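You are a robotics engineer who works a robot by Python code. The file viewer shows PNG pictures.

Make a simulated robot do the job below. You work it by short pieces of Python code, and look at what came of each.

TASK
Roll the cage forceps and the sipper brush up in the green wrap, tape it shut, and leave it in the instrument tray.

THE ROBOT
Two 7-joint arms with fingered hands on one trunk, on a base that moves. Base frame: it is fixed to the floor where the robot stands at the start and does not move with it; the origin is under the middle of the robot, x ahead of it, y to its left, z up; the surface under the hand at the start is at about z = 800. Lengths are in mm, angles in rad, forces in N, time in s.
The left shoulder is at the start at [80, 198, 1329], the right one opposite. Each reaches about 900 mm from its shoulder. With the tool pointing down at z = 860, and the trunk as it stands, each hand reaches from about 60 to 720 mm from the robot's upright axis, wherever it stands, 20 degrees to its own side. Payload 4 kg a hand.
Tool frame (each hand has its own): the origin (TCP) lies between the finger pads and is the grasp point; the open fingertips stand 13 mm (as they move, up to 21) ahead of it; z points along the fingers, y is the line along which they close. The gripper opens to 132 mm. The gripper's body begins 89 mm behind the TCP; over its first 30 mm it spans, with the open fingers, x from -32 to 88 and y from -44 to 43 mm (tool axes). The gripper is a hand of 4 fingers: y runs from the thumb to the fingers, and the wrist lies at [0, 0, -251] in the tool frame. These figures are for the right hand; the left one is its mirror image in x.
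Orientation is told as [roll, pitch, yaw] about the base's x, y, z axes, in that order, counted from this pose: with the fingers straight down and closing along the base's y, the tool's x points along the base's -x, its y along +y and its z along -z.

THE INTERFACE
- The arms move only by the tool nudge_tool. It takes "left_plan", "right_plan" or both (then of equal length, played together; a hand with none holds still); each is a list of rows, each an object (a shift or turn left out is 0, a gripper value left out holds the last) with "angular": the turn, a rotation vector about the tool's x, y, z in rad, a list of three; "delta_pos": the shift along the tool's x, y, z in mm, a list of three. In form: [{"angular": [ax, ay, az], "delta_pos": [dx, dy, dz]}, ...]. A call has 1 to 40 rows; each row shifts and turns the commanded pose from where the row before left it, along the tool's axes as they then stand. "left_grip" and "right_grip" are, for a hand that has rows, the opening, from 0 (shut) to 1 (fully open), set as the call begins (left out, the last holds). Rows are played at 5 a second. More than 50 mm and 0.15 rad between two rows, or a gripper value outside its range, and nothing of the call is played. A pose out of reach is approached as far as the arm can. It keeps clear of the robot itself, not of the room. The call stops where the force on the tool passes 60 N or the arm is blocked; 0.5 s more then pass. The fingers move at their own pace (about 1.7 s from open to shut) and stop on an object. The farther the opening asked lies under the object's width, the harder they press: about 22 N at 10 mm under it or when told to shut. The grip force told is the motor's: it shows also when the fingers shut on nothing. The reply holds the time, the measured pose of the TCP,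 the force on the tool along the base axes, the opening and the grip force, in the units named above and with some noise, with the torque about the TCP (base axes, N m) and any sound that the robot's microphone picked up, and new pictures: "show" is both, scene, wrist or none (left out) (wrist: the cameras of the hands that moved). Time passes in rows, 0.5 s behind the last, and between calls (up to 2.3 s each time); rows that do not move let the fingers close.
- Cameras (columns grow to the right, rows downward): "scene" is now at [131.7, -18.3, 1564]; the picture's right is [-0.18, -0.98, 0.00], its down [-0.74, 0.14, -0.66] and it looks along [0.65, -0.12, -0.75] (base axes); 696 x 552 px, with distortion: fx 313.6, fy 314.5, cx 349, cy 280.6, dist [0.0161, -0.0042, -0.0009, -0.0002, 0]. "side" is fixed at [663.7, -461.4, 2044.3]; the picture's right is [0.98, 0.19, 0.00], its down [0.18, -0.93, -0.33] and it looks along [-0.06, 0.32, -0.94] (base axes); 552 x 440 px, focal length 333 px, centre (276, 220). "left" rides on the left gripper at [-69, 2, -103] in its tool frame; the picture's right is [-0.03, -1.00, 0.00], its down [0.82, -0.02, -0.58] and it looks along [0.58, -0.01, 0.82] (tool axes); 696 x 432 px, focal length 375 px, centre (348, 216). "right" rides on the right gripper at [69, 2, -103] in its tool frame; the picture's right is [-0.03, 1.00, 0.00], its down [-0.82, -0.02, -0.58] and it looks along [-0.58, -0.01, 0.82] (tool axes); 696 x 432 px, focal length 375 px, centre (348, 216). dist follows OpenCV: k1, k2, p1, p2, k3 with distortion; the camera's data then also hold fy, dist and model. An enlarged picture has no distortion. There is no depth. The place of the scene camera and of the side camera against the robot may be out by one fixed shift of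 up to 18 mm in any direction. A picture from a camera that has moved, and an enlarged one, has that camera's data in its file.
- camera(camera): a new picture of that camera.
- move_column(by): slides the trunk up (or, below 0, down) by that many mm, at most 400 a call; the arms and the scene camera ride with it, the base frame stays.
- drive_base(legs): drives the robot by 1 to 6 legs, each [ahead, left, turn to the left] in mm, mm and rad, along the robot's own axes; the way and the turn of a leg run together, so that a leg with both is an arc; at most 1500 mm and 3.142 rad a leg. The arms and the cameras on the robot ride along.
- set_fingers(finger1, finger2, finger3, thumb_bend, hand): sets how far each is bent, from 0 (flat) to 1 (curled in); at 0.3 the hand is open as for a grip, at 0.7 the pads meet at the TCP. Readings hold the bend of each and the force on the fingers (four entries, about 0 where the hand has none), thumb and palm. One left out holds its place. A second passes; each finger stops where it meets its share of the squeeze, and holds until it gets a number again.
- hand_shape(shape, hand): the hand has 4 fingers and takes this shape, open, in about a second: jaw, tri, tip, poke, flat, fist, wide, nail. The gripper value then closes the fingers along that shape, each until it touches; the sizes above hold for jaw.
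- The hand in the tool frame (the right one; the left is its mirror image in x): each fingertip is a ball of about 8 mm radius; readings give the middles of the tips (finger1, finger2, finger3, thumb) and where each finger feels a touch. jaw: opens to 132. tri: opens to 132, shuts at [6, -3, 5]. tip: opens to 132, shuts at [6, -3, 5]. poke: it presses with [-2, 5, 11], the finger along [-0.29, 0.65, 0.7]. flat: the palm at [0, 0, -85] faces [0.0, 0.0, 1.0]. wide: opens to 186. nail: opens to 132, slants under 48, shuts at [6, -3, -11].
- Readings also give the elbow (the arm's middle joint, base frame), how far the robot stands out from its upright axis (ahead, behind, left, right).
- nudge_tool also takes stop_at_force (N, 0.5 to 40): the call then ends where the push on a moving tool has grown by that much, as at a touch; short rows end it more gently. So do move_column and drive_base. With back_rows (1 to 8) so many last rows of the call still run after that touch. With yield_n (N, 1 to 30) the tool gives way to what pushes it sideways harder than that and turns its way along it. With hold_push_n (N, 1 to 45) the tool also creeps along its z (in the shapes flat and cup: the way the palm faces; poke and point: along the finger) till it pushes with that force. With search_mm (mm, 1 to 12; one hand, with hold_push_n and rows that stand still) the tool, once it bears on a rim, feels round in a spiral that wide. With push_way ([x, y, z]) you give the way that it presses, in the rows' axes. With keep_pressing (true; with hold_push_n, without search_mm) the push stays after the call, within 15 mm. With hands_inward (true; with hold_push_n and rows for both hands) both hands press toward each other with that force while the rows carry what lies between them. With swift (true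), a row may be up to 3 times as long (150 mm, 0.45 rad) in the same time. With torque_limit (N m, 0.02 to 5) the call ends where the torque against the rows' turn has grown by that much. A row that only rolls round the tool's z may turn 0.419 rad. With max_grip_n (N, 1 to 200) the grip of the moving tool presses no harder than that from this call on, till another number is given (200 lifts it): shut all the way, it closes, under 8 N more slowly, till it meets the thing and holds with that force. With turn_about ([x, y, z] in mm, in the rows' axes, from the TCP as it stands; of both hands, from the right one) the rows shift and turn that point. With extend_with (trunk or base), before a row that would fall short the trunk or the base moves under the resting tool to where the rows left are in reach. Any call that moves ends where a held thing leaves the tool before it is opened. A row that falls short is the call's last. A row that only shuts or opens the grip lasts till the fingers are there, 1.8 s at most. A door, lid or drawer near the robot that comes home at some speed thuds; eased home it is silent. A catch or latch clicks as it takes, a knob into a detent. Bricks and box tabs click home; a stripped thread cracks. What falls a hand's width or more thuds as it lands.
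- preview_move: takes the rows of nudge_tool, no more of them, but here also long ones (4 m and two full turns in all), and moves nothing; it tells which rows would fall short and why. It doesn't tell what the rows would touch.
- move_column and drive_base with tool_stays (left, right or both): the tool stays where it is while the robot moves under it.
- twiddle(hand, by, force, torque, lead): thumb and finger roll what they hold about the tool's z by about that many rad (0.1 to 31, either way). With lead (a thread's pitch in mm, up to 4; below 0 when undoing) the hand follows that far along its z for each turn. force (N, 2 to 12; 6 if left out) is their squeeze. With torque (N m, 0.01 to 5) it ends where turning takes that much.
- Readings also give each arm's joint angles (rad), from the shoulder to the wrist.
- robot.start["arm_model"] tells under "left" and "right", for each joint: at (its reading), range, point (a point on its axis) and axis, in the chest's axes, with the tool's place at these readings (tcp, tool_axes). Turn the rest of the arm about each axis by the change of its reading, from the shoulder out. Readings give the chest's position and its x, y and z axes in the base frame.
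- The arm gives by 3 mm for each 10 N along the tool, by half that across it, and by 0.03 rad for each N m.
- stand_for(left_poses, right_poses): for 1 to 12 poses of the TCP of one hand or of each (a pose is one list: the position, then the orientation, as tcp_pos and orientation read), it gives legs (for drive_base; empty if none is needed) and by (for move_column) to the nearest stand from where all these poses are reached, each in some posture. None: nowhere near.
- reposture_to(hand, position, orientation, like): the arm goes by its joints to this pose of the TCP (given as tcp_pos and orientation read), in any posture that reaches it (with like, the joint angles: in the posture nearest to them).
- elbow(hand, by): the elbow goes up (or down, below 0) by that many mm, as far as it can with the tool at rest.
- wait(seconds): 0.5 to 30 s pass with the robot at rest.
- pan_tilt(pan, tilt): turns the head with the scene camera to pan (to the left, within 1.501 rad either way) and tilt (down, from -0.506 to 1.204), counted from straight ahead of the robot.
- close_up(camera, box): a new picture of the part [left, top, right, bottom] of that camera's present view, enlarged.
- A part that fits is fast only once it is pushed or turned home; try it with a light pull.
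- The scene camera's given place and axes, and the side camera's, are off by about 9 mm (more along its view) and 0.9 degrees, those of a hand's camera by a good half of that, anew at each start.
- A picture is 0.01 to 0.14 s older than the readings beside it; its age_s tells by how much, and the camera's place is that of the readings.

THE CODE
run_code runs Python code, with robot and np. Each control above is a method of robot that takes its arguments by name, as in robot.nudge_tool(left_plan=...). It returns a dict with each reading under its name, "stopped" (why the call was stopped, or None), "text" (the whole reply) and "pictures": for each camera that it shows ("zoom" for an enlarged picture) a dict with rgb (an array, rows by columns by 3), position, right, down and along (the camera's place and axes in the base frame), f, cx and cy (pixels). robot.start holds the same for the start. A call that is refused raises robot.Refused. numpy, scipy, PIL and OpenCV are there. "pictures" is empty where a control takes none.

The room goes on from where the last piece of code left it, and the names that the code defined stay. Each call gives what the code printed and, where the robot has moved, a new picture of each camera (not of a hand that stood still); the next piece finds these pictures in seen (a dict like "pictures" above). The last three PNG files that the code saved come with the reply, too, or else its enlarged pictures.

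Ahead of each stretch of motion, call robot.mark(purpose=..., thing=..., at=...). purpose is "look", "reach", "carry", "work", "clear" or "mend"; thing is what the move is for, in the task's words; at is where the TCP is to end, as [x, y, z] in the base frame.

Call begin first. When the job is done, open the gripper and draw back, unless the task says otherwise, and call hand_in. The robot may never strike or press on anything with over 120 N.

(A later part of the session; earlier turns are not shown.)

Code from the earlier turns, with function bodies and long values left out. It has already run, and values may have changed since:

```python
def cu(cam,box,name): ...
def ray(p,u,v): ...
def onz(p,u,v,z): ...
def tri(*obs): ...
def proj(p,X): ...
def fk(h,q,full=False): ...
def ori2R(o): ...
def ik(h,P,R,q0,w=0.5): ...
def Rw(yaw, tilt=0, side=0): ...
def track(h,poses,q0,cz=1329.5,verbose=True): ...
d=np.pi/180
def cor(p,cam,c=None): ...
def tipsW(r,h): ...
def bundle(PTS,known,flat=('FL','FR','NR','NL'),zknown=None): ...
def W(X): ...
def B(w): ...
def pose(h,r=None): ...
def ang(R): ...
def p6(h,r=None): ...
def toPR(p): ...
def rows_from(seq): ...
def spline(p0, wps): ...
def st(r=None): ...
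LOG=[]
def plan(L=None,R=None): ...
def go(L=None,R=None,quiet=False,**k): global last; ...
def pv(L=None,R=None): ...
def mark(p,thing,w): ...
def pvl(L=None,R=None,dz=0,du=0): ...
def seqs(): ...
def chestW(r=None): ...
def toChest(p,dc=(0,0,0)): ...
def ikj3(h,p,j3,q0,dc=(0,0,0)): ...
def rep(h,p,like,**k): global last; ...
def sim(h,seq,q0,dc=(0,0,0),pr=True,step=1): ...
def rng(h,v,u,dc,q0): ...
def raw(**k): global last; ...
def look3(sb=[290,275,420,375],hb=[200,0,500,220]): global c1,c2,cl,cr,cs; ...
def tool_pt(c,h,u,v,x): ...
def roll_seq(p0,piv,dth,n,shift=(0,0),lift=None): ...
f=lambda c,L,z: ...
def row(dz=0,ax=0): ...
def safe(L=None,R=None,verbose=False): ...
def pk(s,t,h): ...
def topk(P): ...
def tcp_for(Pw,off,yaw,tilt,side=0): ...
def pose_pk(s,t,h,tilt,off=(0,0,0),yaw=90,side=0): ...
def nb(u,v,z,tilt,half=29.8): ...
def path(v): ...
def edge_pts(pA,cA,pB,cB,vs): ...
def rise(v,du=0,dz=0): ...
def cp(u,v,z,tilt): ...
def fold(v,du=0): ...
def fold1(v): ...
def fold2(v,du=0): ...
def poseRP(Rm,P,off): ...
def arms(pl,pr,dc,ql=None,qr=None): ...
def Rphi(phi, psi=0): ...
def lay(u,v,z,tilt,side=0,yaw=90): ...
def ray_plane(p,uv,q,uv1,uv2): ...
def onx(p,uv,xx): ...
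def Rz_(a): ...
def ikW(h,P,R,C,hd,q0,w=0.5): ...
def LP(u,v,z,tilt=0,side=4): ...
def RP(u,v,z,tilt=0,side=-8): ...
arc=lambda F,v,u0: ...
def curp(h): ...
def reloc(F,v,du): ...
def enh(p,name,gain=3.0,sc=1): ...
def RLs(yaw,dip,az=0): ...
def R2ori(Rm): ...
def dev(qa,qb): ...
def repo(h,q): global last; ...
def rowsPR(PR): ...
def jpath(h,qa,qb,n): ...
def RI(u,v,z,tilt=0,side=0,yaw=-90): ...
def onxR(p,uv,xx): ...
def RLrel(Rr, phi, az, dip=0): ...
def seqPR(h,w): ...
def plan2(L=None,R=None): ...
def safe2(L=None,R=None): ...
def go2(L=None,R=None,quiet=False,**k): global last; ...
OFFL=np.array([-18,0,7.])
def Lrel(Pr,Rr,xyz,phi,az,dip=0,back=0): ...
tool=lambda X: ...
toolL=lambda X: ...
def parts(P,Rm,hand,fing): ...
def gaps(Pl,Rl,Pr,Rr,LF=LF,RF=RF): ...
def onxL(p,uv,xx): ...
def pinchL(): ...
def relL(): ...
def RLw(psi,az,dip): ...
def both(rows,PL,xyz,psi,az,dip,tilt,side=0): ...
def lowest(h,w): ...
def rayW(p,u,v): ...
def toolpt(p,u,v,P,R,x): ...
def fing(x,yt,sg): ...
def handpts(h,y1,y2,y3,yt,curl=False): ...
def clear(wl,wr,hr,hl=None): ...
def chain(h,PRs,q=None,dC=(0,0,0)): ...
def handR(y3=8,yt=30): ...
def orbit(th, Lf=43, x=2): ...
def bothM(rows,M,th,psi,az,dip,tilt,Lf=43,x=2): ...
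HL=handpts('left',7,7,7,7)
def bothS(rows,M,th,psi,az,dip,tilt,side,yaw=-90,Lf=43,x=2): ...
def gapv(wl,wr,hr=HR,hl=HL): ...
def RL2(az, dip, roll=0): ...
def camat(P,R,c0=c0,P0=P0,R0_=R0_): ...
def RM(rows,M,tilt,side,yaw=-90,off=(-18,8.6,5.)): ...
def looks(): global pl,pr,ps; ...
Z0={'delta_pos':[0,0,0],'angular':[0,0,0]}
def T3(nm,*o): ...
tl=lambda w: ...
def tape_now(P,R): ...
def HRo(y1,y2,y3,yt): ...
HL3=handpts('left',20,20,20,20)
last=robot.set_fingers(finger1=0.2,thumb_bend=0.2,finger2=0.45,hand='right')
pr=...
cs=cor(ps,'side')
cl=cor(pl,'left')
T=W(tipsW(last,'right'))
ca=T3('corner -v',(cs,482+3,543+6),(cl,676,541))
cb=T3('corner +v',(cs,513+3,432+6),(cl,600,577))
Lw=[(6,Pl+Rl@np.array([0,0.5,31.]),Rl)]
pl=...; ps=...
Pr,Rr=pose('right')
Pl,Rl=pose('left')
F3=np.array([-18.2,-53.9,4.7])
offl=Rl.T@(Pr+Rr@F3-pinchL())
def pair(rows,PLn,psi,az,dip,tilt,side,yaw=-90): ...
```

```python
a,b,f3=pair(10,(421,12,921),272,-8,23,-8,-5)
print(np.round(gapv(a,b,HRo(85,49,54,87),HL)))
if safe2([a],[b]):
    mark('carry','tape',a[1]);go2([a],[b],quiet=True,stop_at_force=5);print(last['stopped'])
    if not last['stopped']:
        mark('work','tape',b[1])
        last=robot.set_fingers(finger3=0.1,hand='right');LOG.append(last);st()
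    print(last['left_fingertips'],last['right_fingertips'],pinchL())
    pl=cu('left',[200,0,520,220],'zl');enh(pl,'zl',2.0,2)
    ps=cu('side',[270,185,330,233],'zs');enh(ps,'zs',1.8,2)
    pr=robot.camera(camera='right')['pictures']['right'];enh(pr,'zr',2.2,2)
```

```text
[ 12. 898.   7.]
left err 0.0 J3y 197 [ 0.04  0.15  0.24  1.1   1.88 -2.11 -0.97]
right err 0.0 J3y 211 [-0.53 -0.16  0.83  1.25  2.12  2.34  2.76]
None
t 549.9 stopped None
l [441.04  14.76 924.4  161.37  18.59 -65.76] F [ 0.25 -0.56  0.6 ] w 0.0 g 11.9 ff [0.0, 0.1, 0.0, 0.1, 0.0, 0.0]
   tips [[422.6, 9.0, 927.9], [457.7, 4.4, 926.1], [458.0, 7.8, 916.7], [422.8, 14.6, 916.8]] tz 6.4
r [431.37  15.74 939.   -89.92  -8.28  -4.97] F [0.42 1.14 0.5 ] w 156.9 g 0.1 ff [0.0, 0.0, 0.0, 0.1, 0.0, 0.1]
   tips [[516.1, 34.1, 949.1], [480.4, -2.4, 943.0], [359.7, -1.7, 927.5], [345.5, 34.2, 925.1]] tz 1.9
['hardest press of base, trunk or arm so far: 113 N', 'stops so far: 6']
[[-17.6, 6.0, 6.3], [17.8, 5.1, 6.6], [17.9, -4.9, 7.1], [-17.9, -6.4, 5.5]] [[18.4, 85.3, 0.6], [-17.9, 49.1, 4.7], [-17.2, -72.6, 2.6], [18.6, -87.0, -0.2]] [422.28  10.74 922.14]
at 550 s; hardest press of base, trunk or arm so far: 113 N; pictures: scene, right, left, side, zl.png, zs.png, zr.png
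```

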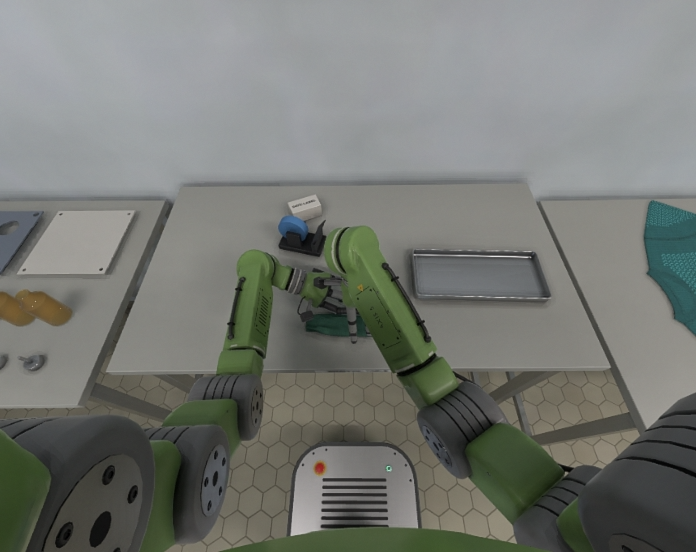

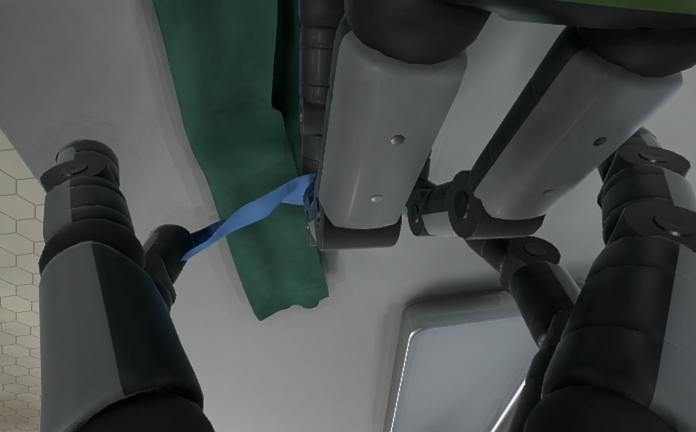

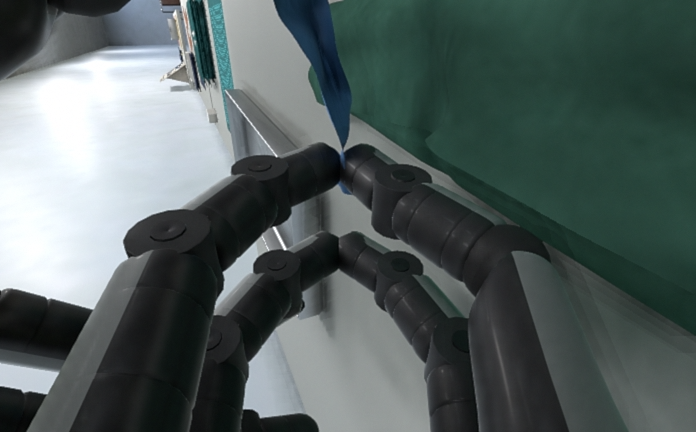

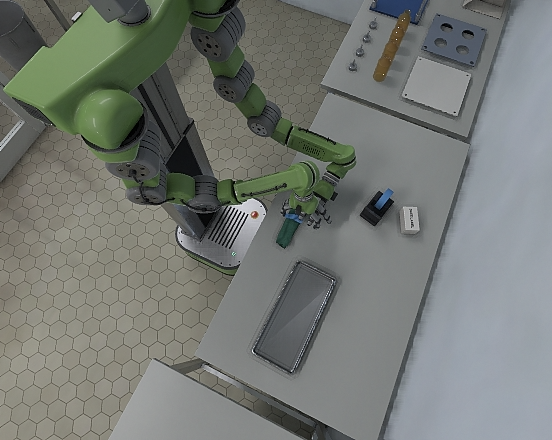

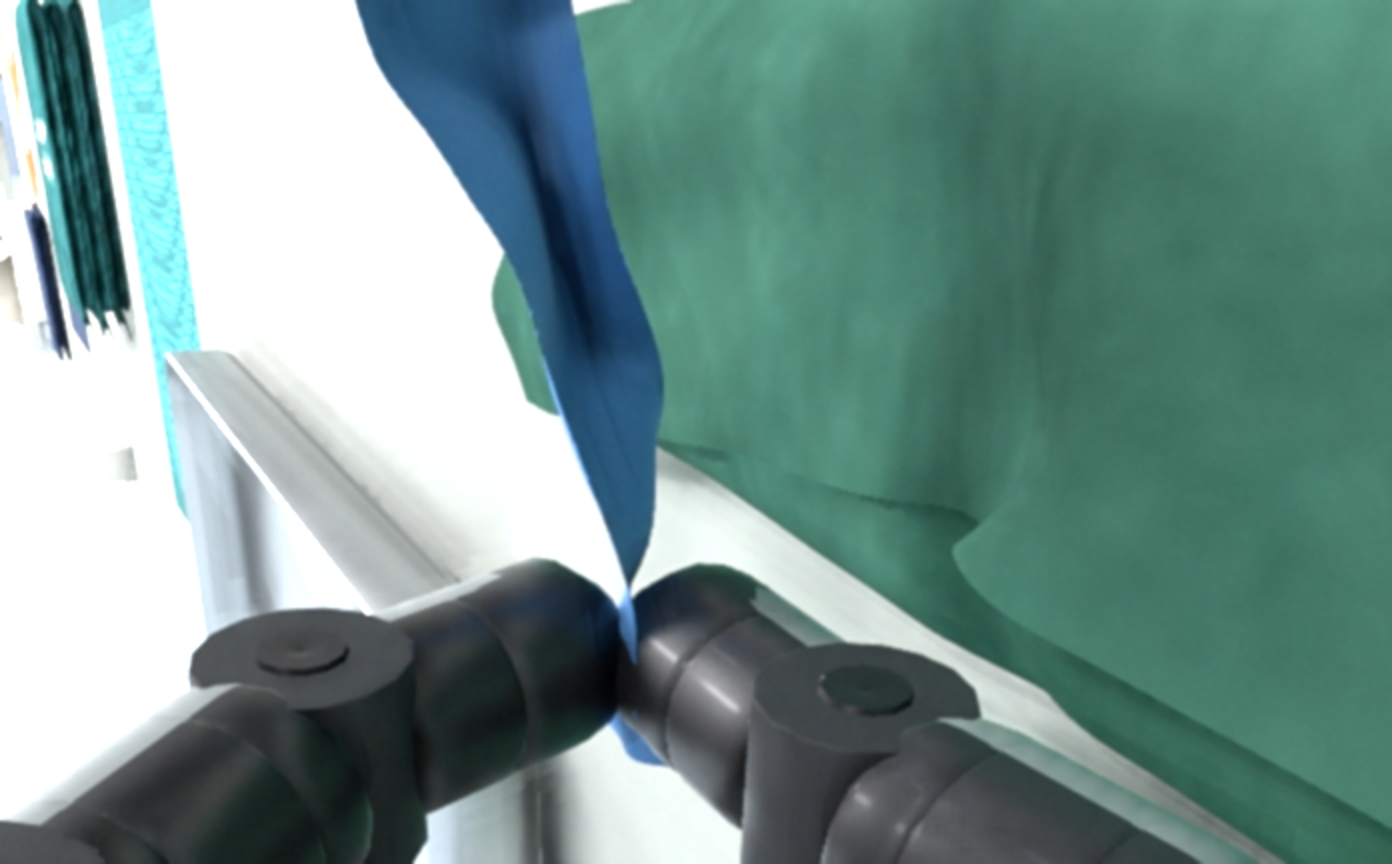

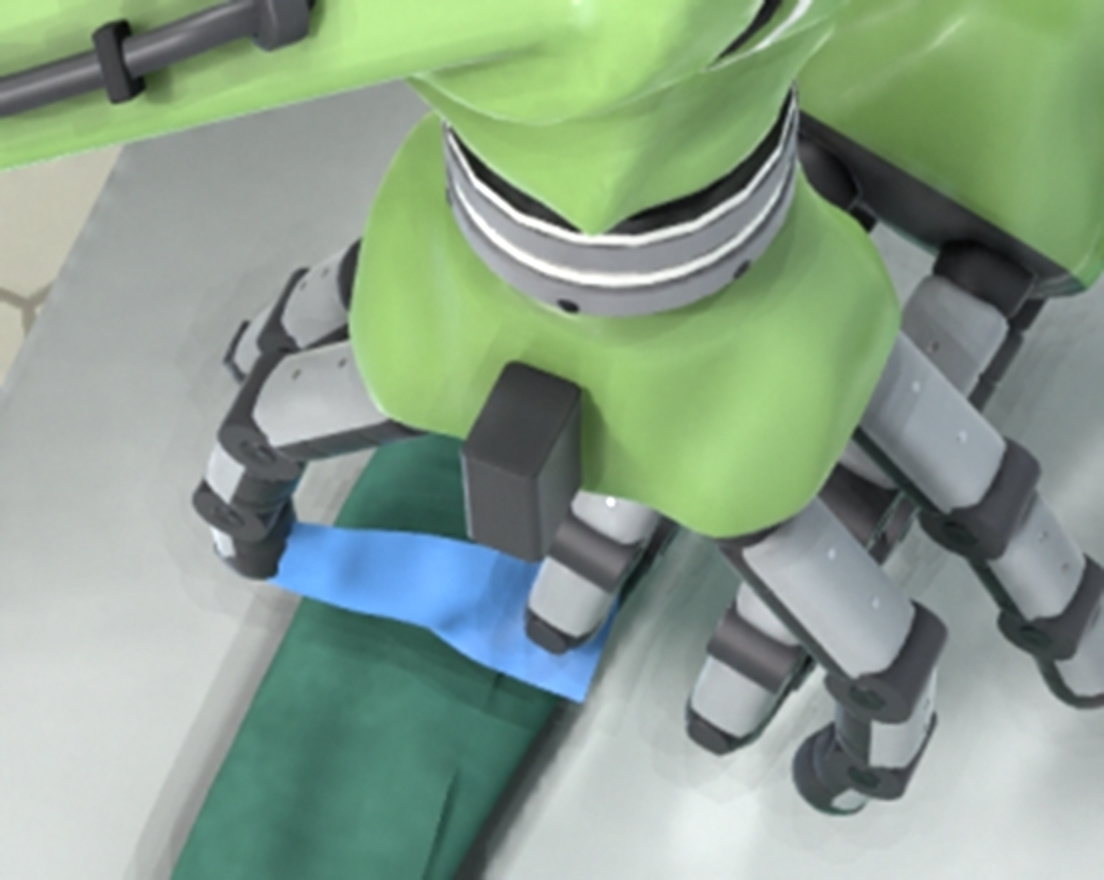

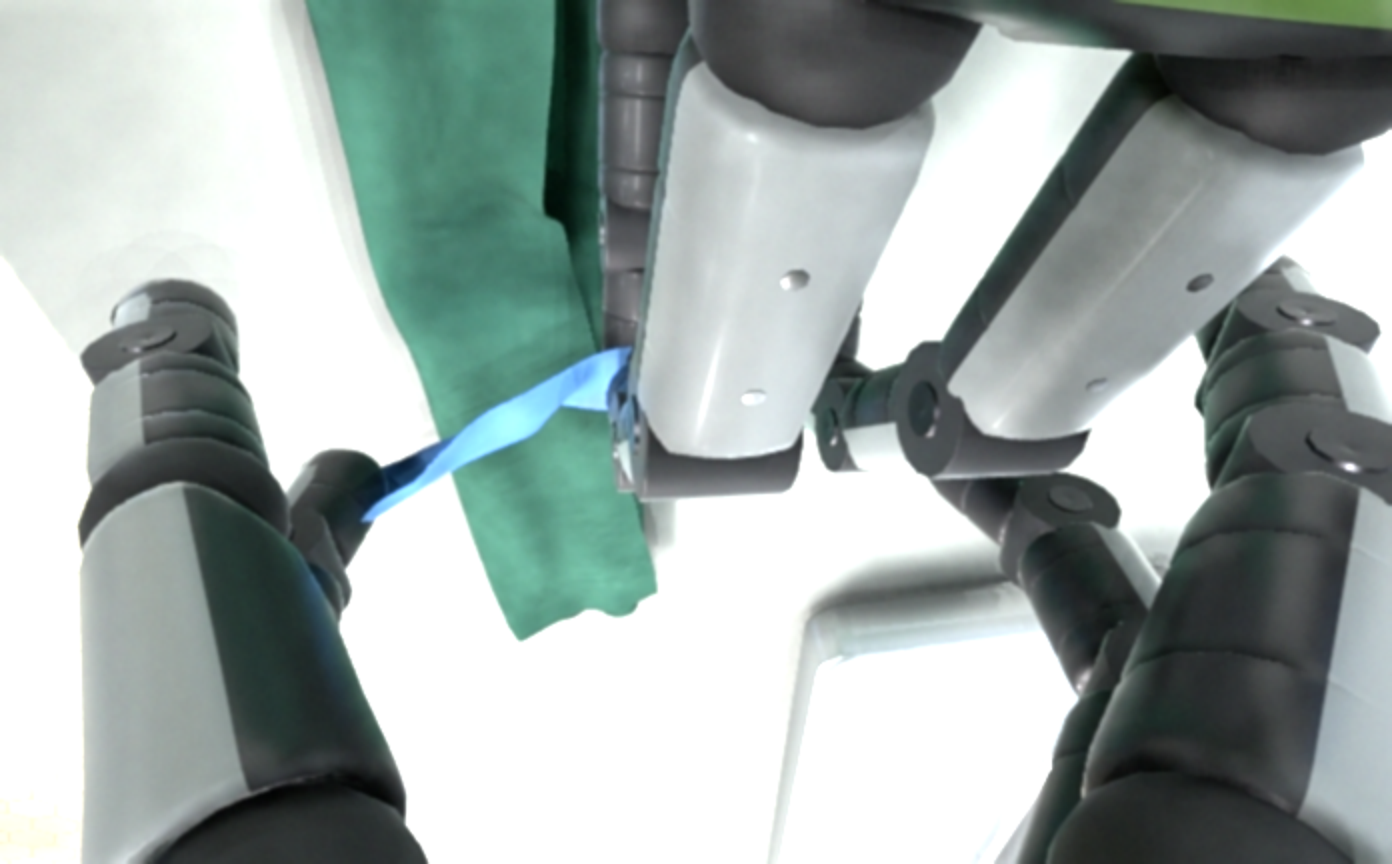

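```python
last=robot.wait(seconds=0.8);LOG.append(last);st();print(last['right_fingertips'])
pl=cu('left',[200,0,520,220],'zl');enh(pl,'zl',2.0,2)
ps=cu('side',[270,185,330,233],'zs');enh(ps,'zs',1.8,2)
pr=cu('right',[100,80,400,340],'zr');enh(pr,'zr',2.2,2)
```

```text
t 550.7 stopped None
l [441.04  14.76 924.4  161.37  18.59 -65.76] F [ 0.   -0.41  0.  ] w 0.0 g 11.8 ff [0.0, 0.1, 0.0, 0.0, 0.1, 0.1]
   tips [[422.6, 9.0, 927.9], [457.7, 4.4, 926.1], [458.0, 7.8, 916.7], [422.8, 14.6, 916.8]] tz 6.4
r [431.28  15.72 939.1  -89.92  -8.28  -4.97] F [ 0.07  0.53 -0.3 ] w 156.9 g 0.2 ff [0.1, 0.1, 0.0, 0.1, 0.0, 0.0]
   tips [[516.0, 34.1, 949.2], [480.3, -2.5, 943.1], [352.6, -2.0, 929.2], [345.4, 34.1, 925.2]] tz 1.3
['hardest press of base, trunk or arm so far: 113 N', 'stops so far: 6']
[[18.4, 85.3, 0.6], [-17.9, 49.1, 4.7], [-17.7, -79.3, 0.0], [18.6, -87.0, -0.2]]
at 553 s; hardest press of base, trunk or arm so far: 113 N; pictures: scene, right, side, zl.png, zs.png, zr.png
```

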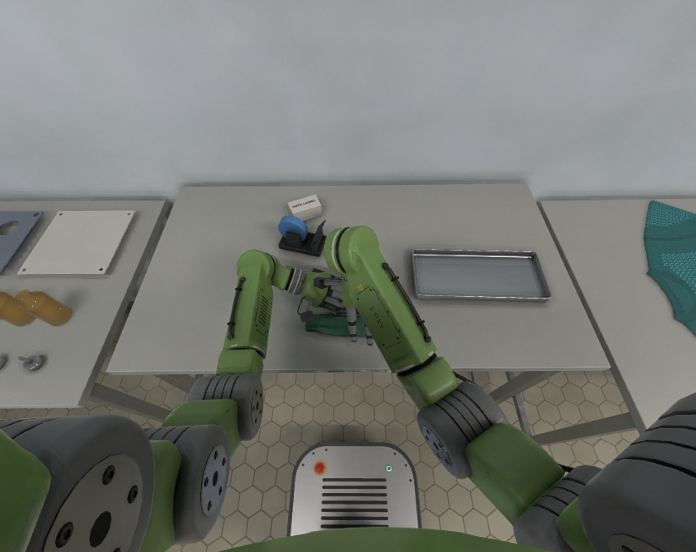

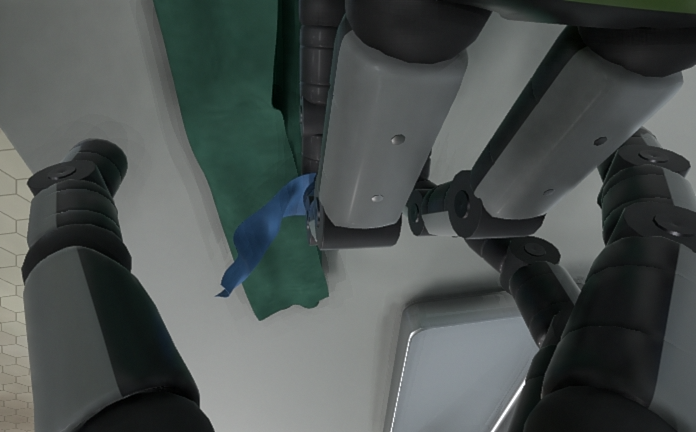

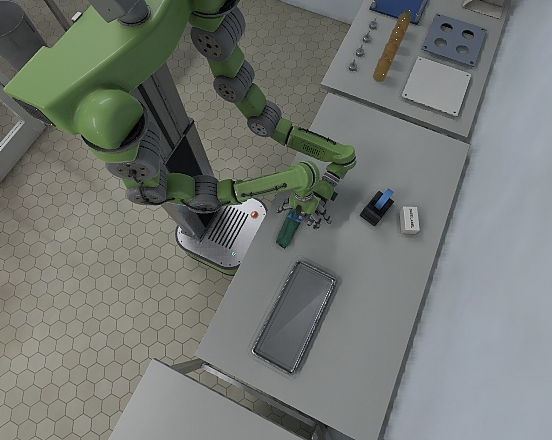

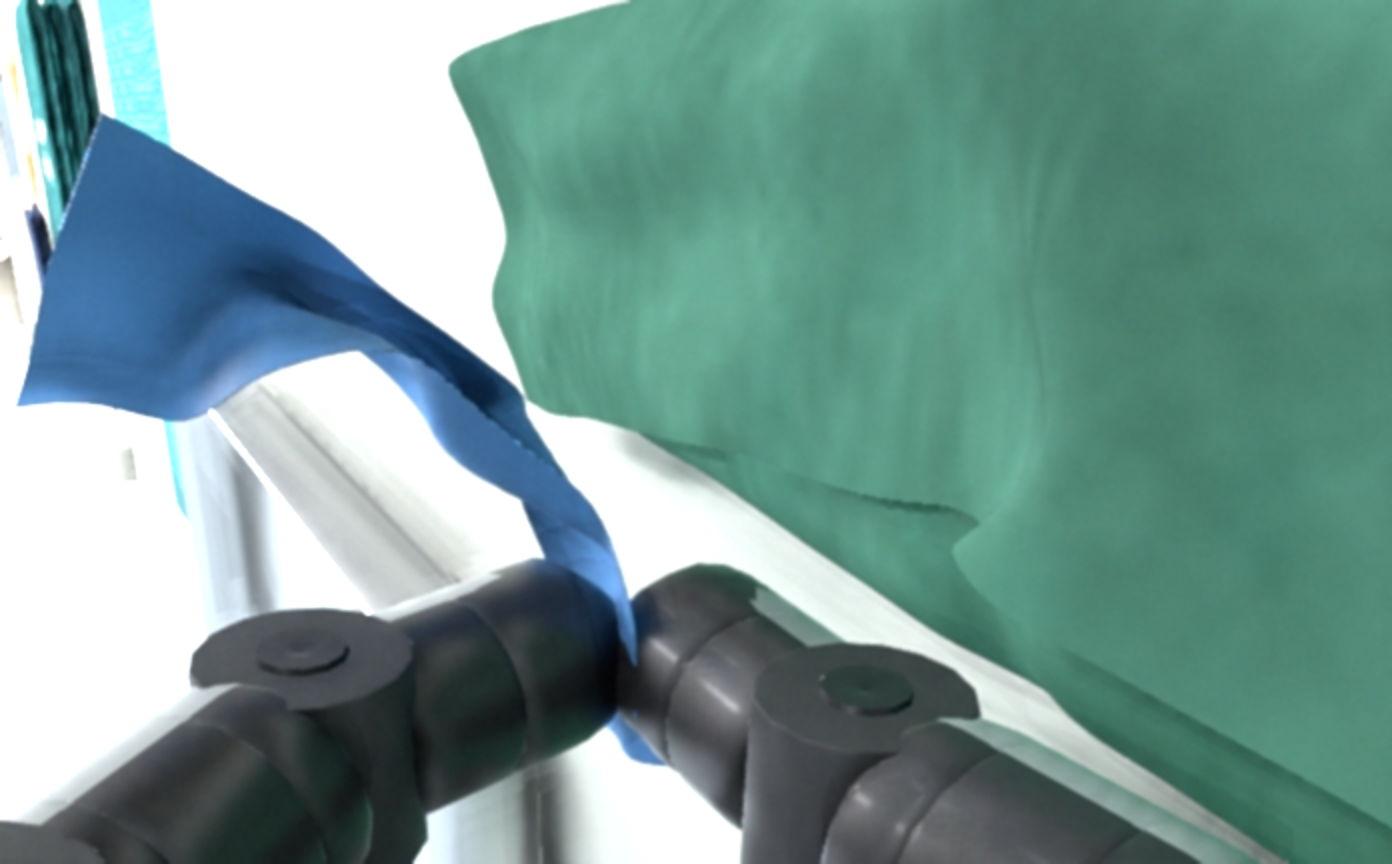

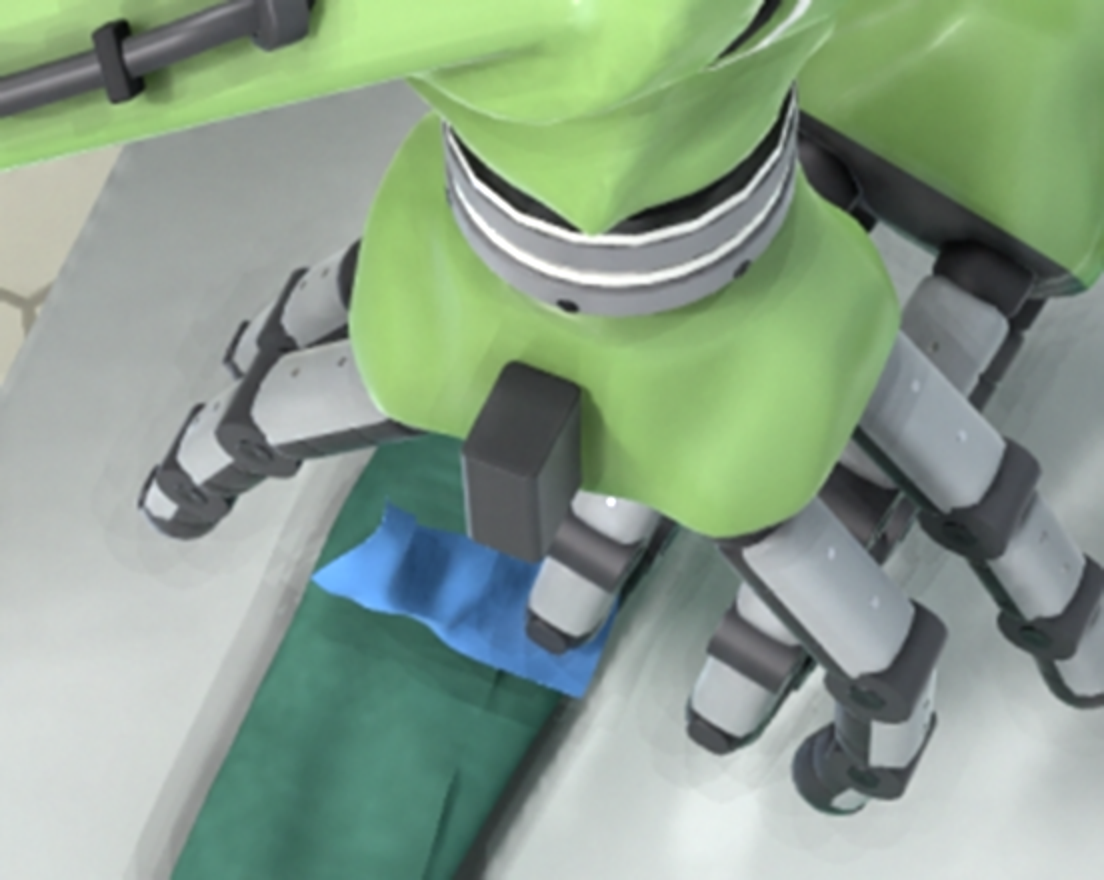

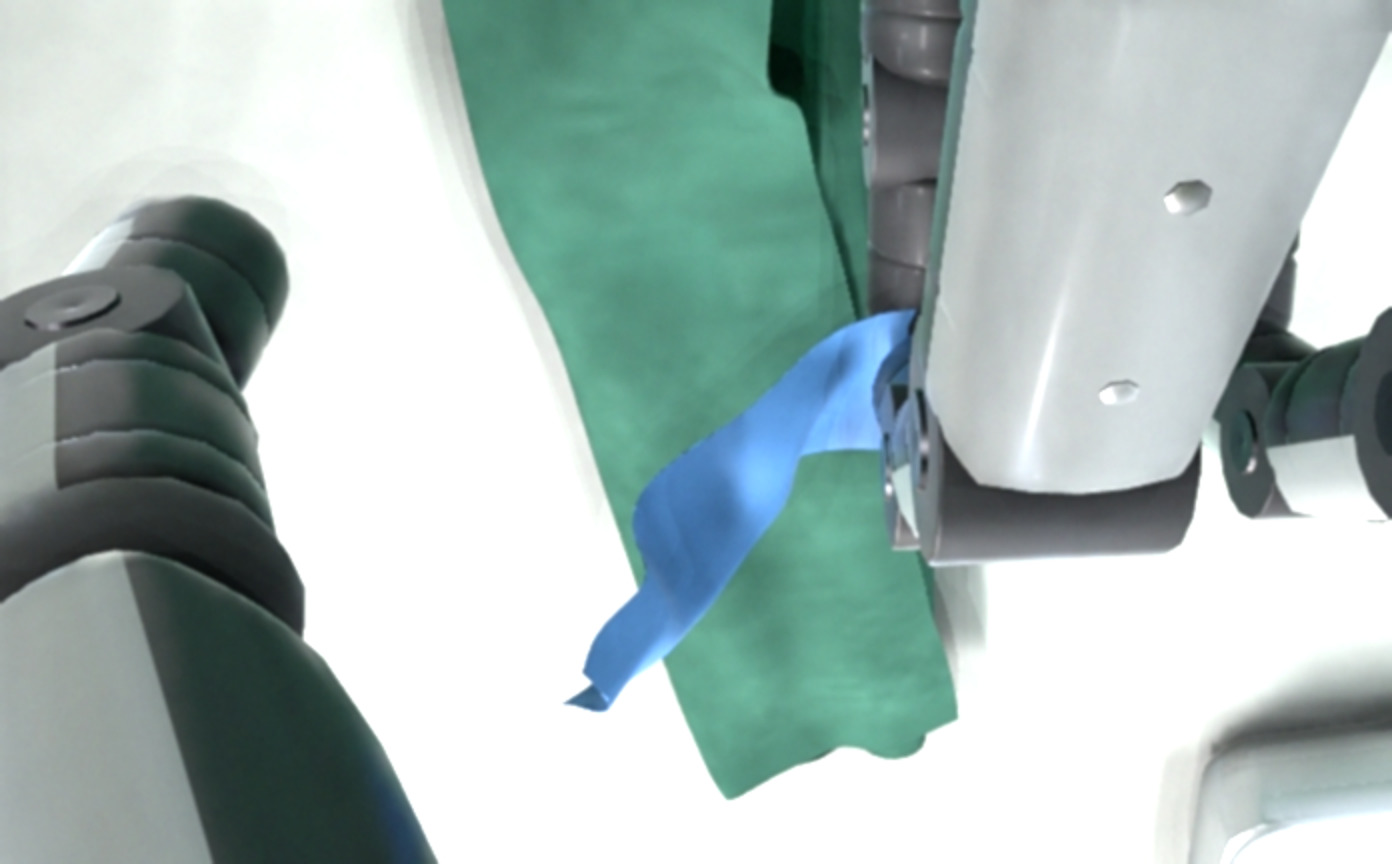

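```python
cs=cor(ps,'side');cr=cor(pr,'right');cl=cor(pl,'left');Pr,Rr=pose('right');Pl,Rl=pose('left')
print(proj(cs,B(W(tipsW(last,'right'))[1]))*2,proj(cs,B(W(tipsW(last,'left'))[0]))*2)
ca=T3('corner -v',(cs,313+2,580+4),(cl,103,115))
cb=T3('corner +v',(cs,387+2,502+4),(cl,20,404))
T3('corner -v R',(cr,565,703),(cl,103,115));T3('corner +v R',(cr,607,711),(cl,20,404))
T3('corner -v R2',(cr,607,711),(cl,103,115));T3('corner +v R2',(cr,565,703),(cl,20,404))
T3('kink -v',(cs,430+2,632+4),(cl,522,395));T3('kink -v',(cr,800,455),(cl,522,395))
T3('bend +v',(cr,636,515),(cl,362,351))
for z in (893,900): print(z,'seam',f(cr,[(770/2,20/2),(770/2,85/2),(803/2,115/2),(830/2,230/2),(860/2,310/2)],z),'near',f(cr,[(470/2,110/2),(545/2,310/2),(600/2,470/2),(665/2,660/2)],z))
```

```text
[827.08 768.42] [571.66 621.53]
corner -v [378.2 -13.8 951.8] [1.0, 1.0] tool [-31.1 -50.8 -17.6]
corner +v [390.7   4.  962.4] [6.1, 6.1] tool [-14.1 -36.8 -27.8]
corner -v R [378.7  -6.  952.5] [0.2, 0.2] tool [-23.3 -50.1 -18.8]
corner +v R [391.8  10.3 964.6] [4.5, 4.5] tool [ -8.  -35.4 -30.3]
corner -v R2 [380.3 -10.5 951.3] [1.4, 1.4] tool [-27.7 -48.7 -17.1]
corner +v R2 [390.3  14.1 965.3] [5.7, 5.7] tool [ -4.4 -36.8 -31.6]
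kink -v [399.8  -3.3 922.2] [1.2, 1.2] tool [-17.9 -33.6  13.8]
kink -v [402.2  -3.5 921.4] [1.3, 1.3] tool [-18.  -31.3  15. ]
bend +v [391.1  10.1 940.4] [3.4, 3.4] tool [ -6.1 -39.6  -6.5]
893 seam [[406.0, 40.0], [405.0, 32.0], [408.0, 28.0], [410.0, 11.0], [412.0, -2.0]] near [[370.0, 32.0], [371.0, 3.0], [371.0, -26.0], [371.0, -70.0]]
900 seam [[407.0, 43.0], [406.0, 35.0], [409.0, 31.0], [410.0, 15.0], [412.0, 3.0]] near [[372.0, 35.0], [373.0, 8.0], [373.0, -20.0], [373.0, -62.0]]
at 553 s; hardest press of base, trunk or arm so far: 113 N; pictures: none, as the robot has not moved
```

```python
PI=(-18,0,5.)
def RQ(rows,p,tilt,side=0,yaw=0): return RM(rows,p,tilt,side,yaw,off=PI)
Pr,Rr=pose('right');Pl,Rl=pose('left')
up=[(6,np.array([425,8,1022.]),Rw(-85*d,-10*d,0))]
print([np.round(gapv((0,Pl,Rl),(0,)+y,HRo(85,49,100,87),HL))[0] for y in seqPR('right',up)],safe2(None,up))
for psi,dip,tilt,u in ((280,22,-8,390),(284,22,-8,389),(280,22,-12,392)):
    R1=RLw(psi,-8,dip);a=(1,np.array([423,11,916.])-R1@OFFL,R1);b=RQ(1,(u,4,902),tilt)
    print(psi,dip,tilt,u,clear(a,b,HRo(41,7,7,41)),np.round(gapv(a,b,HRo(41,7,7,41),HL)))
hov=RQ(1,(390,4,975),-8)
q,e=chain('right',[(up[0][1],up[0][2]),(hov[1]+np.array([0,0,40]),hov[2]),(hov[1],hov[2]),(b[1],b[2])]);print(q,e,fk('right',q,True)[2][2])
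```

```text
right err 0.0 J3y 212 [-0.48 -0.32  1.15  1.28  2.03  2.55  2.48]
[np.float64(8.0), np.float64(10.0), np.float64(15.0), np.float64(24.0), np.float64(35.0), np.float64(44.0), np.float64(51.0)] True
280 22 -8 390 gap 16.8 L:f11 R:f21  lowL 893 th0 [ 17. 893.   4.]
284 22 -8 389 gap 16.3 L:f11 R:f21  lowL 893 th0 [ 16. 893.   5.]
280 22 -12 392 gap 16.6 L:th2 R:f22  lowL 893 th0 [ 17. 893.   4.]
[-0.56 -0.61  1.11  1.28  2.4   1.95  1.49] 0.0014482659849751058 [  -5.77 -248.56 -136.96]
at 553 s; hardest press of base, trunk or arm so far: 113 N; pictures: scene, side
```

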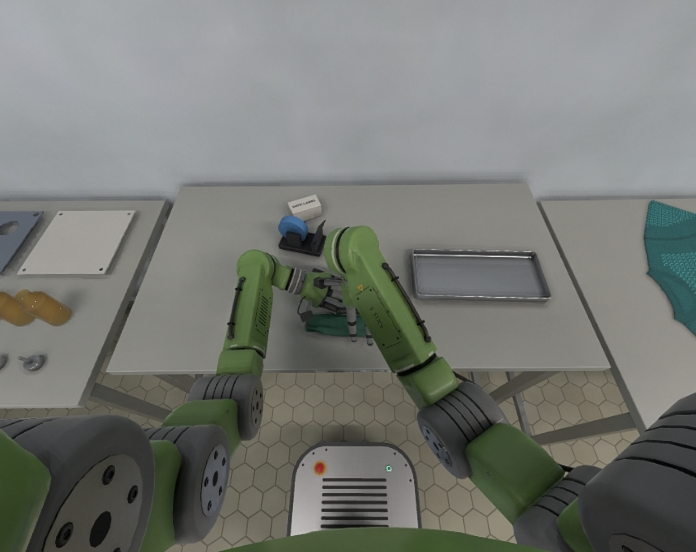

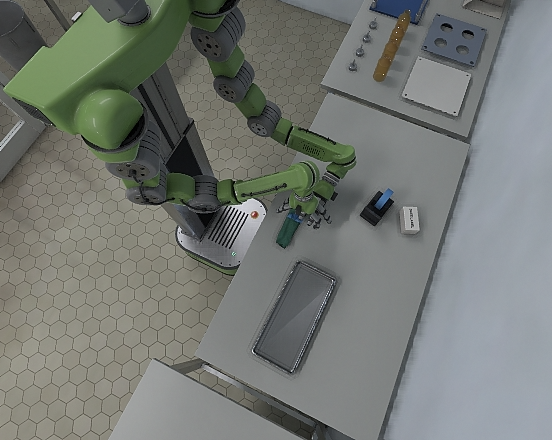

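```python
mark('reach','tape',hov[1])
go2(None,up,quiet=True,stop_at_force=6);print(last['stopped'])
if not last['stopped']:
    last=robot.set_fingers(finger1=0.5,finger2=0.715,finger3=0.715,thumb_bend=0.5,hand='right');LOG.append(last)
    R1=RLw(281,-8,22);a=(np.array([423,11,916.])-R1@OFFL,R1)
    Rw_=[(8,np.array([395,3,1020.]),Rw(-38*d,-8*d,0)),RQ(9,(394,5,975),-7)];Lw=[(8,)+a,(9,)+a]
    print([float(np.round(gapv((0,)+x,(0,)+y,HRo(70,35,70,70),HL))[0]) for x,y in zip(seqPR('left',Lw),seqPR('right',Rw_))])
    if safe2(Lw,Rw_):
        go2(Lw,Rw_,show='both')
        print(last['right_bend'],last['right_fingertips'],pinchL())
        pl=cu('left',[200,0,520,220],'zl');enh(pl,'zl',2.0,2)
        ps=cu('side',[270,185,330,233],'zs');enh(ps,'zs',1.8,2)
        pr=cu('right',[220,100,480,300],'zr');enh(pr,'zr',2.2,2)
```

```text
None
[43.0, 38.0, 33.0, 29.0, 27.0, 26.0, 27.0, 25.0, 24.0, 23.0, 23.0, 24.0, 25.0, 21.0, 17.0, 13.0, 11.0, 12.0]
left err 0.0 J3y 199 [ 0.04  0.18  0.21  1.08  1.88 -2.1  -1.15]
right err 0.0 J3y 221 [-0.53 -0.61  1.35  1.19  2.23  2.31  1.23]
t 562.7 stopped None
l [440.64  15.89 920.5  151.46  19.28 -66.57] F [ 1.06  0.28 -0.3 ] w 0.0 g 11.7 ff [0.0, 0.1, 0.1, 0.1, 0.1, 0.0]
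   tips [[421.6, 11.4, 921.5], [456.2, 4.7, 924.9], [458.0, 7.7, 915.5], [423.7, 16.5, 910.3]] tz 6.4
r [376.     6.52 978.5    0.17  -7.22  -0.09] F [-0.16  0.99  1.  ] w 66.6 g 0.1 ff [0.0, 0.1, 0.0, 0.0, 0.1, 0.1]
   tips [[358.3, 47.9, 971.7], [394.2, 14.3, 975.6], [394.6, -0.3, 976.8], [358.5, -33.9, 971.9]] tz 4.5
["left joints allow a turn about the tool's z of: [1.745, -4.363]", "right joints allow a turn about the tool's z of: [2.094, -4.363]", 'hardest press of base, trunk or arm so far: 113 N', 'stops so far: 6']
[0.5, 0.71, 0.7, 0.5] [[18.3, 41.4, 4.5], [-17.7, 7.7, 5.2], [-18.2, -6.9, 4.0], [18.3, -40.4, 4.4]] [422.19  12.89 915.65]
at 563 s; hardest press of base, trunk or arm so far: 113 N; pictures: scene, right, left, side, zl.png, zs.png, zr.png
```

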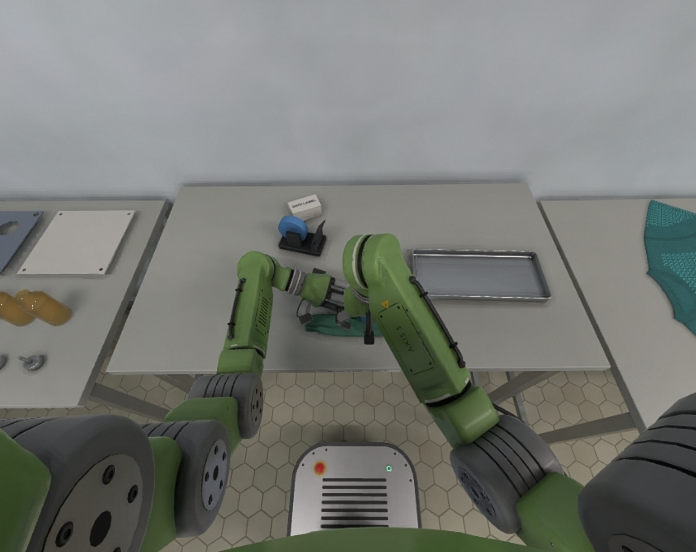

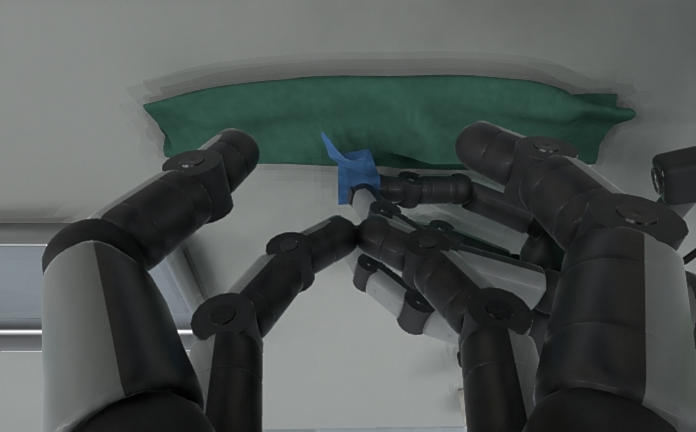

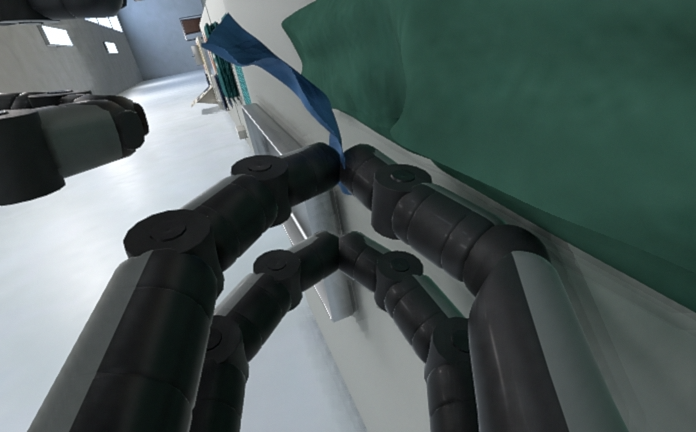

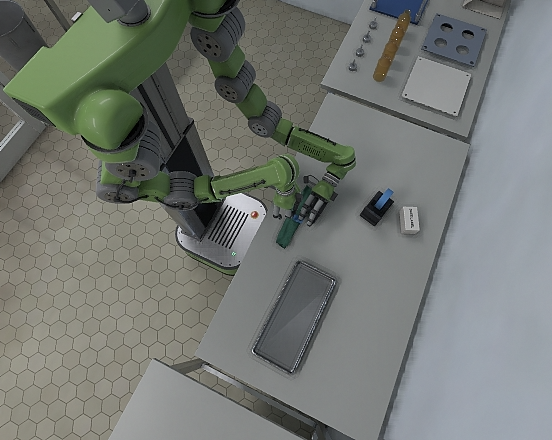

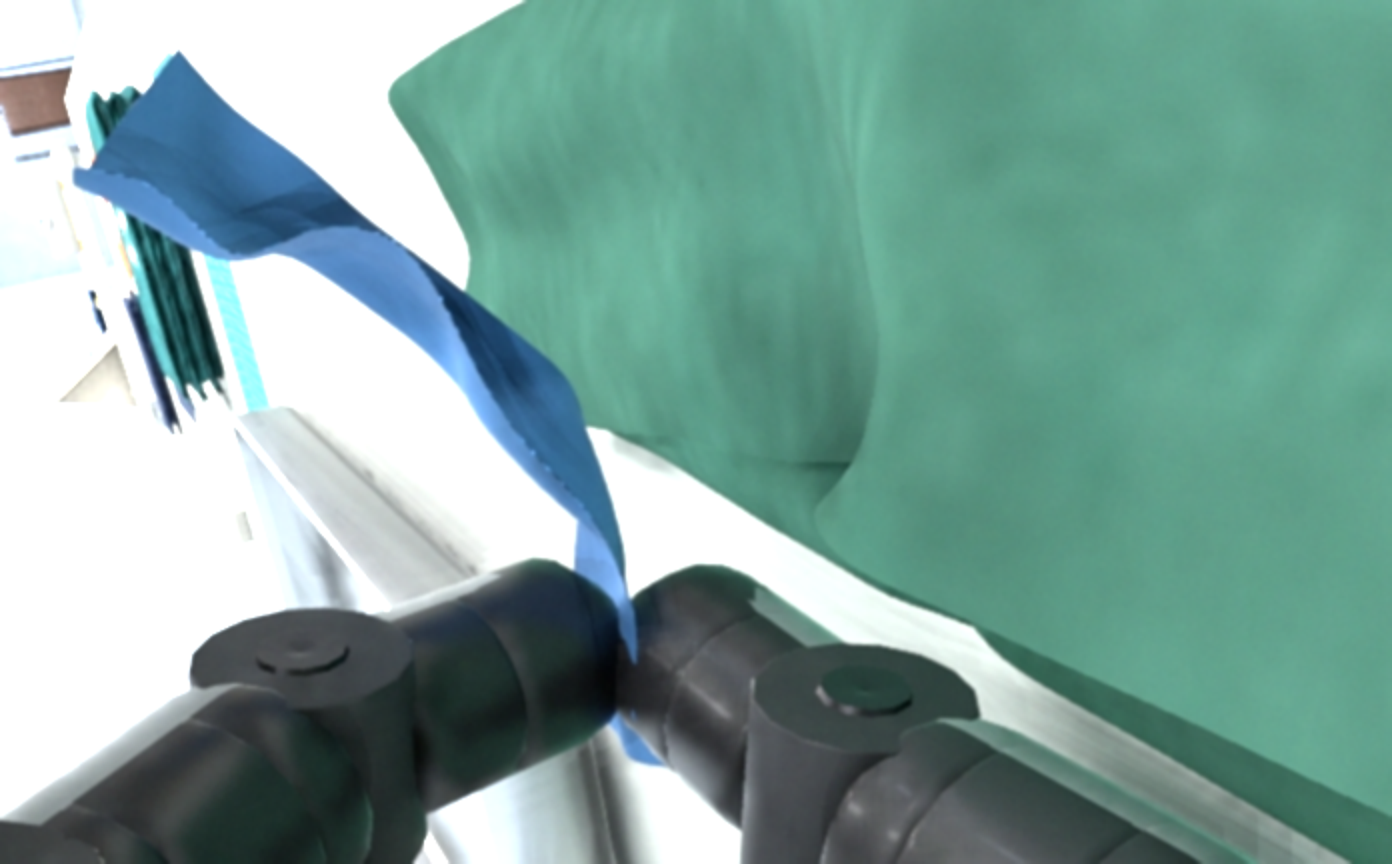

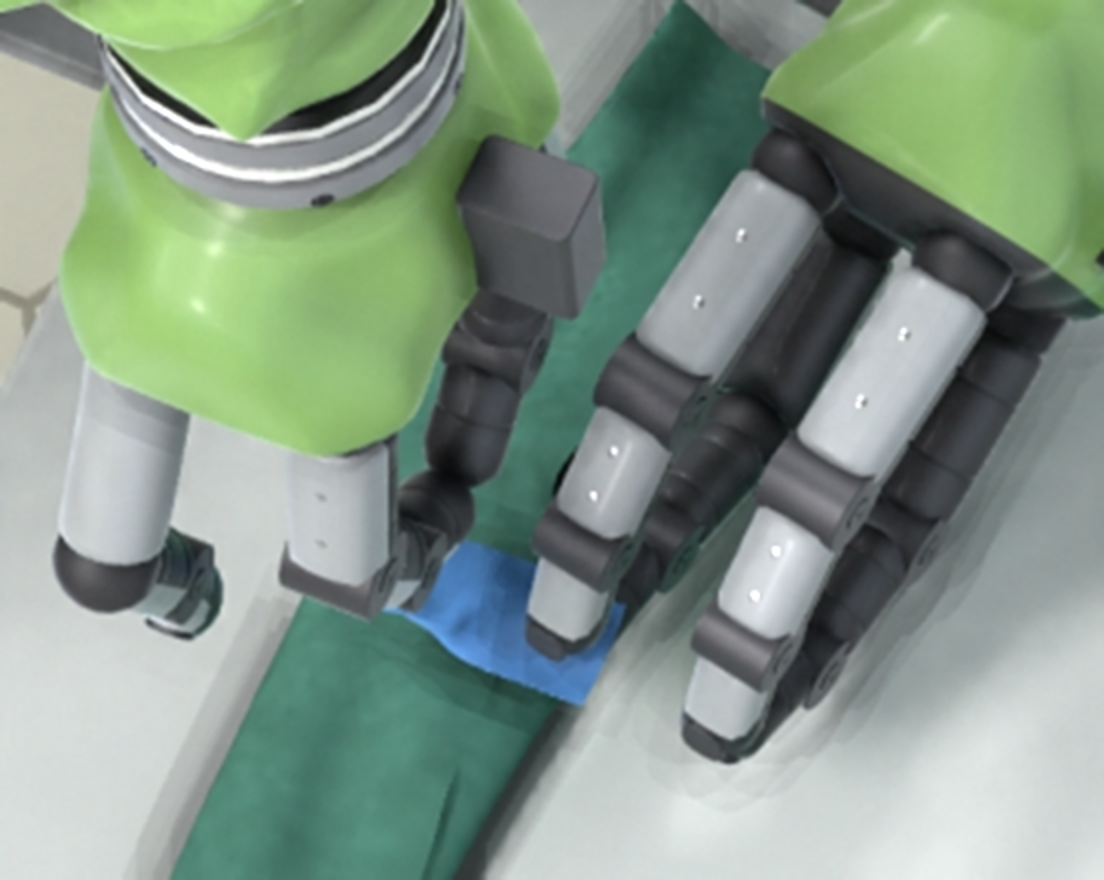

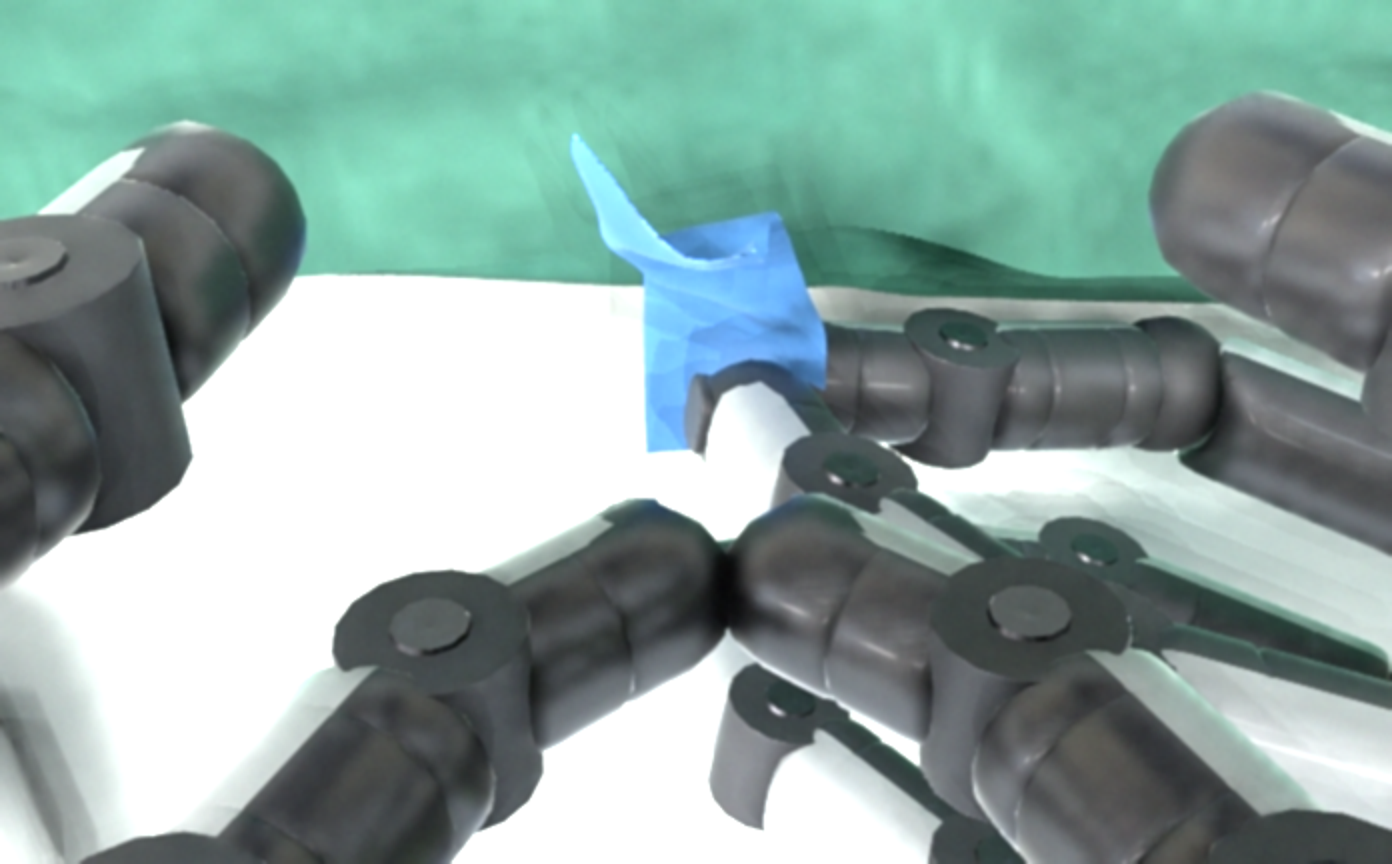

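```python
cs=cor(ps,'side');cr=cor(pr,'right');cl=cor(pl,'left');Pr,Rr=pose('right');Pl,Rl=pose('left')
T3('end -v',(cr,575,135),(cl,179,52));T3('end +v',(cr,755,255),(cl,75,175))
T3('bend +v',(cr,778,213),(cl,440,290));T3('bend +v2',(cr,778,213),(cl,380,235));T3('bend +v3',(cr,778,213),(cl,480,400))
T3('bend -v',(cr,643,275),(cl,570,390));T3('far -v',(cr,648,451),(cs,585,708))
print(proj(cr,B(pinchL()))*2)
for z in (893,900): print(z,'seam',f(cr,[(830/2,226/2),(900/2,232/2),(1000/2,262/2)],z),'far',f(cr,[(400/2,277/2),(620/2,286/2),(830/2,286/2),(1000/2,298/2)],z))
```

```text
end -v [372.3  -8.3 934.3] [1.5, 1.5] tool [  9.2 -14.8  43.4]
end +v [379.3   9.1 945.2] [1.8, 1.8] tool [ 0.9  2.6 33.5]
bend +v [390.4  12.4 922.6] [1.0, 1.0] tool [-7.2  6.  57.2]
bend +v2 [386.7  12.3 926.5] [1.9, 1.9] tool [-4.1  5.8 52.9]
bend +v3 [395.9  12.7 919.8] [2.1, 2.1] tool [-12.4   6.2  60.7]
bend -v [404.2  -3.6 910.8] [3.1, 3.1] tool [-19.4 -10.1  70.7]
far -v [431.3  -3.4 918.1] [0.6, 0.6] tool [-47.3 -10.   66.9]
[776.47 384.76]
893 seam [[413.0, 21.0], [415.0, 30.0], [420.0, 44.0]] far [[420.0, -38.0], [422.0, -8.0], [423.0, 21.0], [426.0, 45.0]]
900 seam [[409.0, 20.0], [410.0, 29.0], [415.0, 43.0]] far [[415.0, -37.0], [417.0, -7.0], [418.0, 21.0], [421.0, 44.0]]
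at 563 s; hardest press of base, trunk or arm so far: 113 N; pictures: none, as the robot has not moved
```

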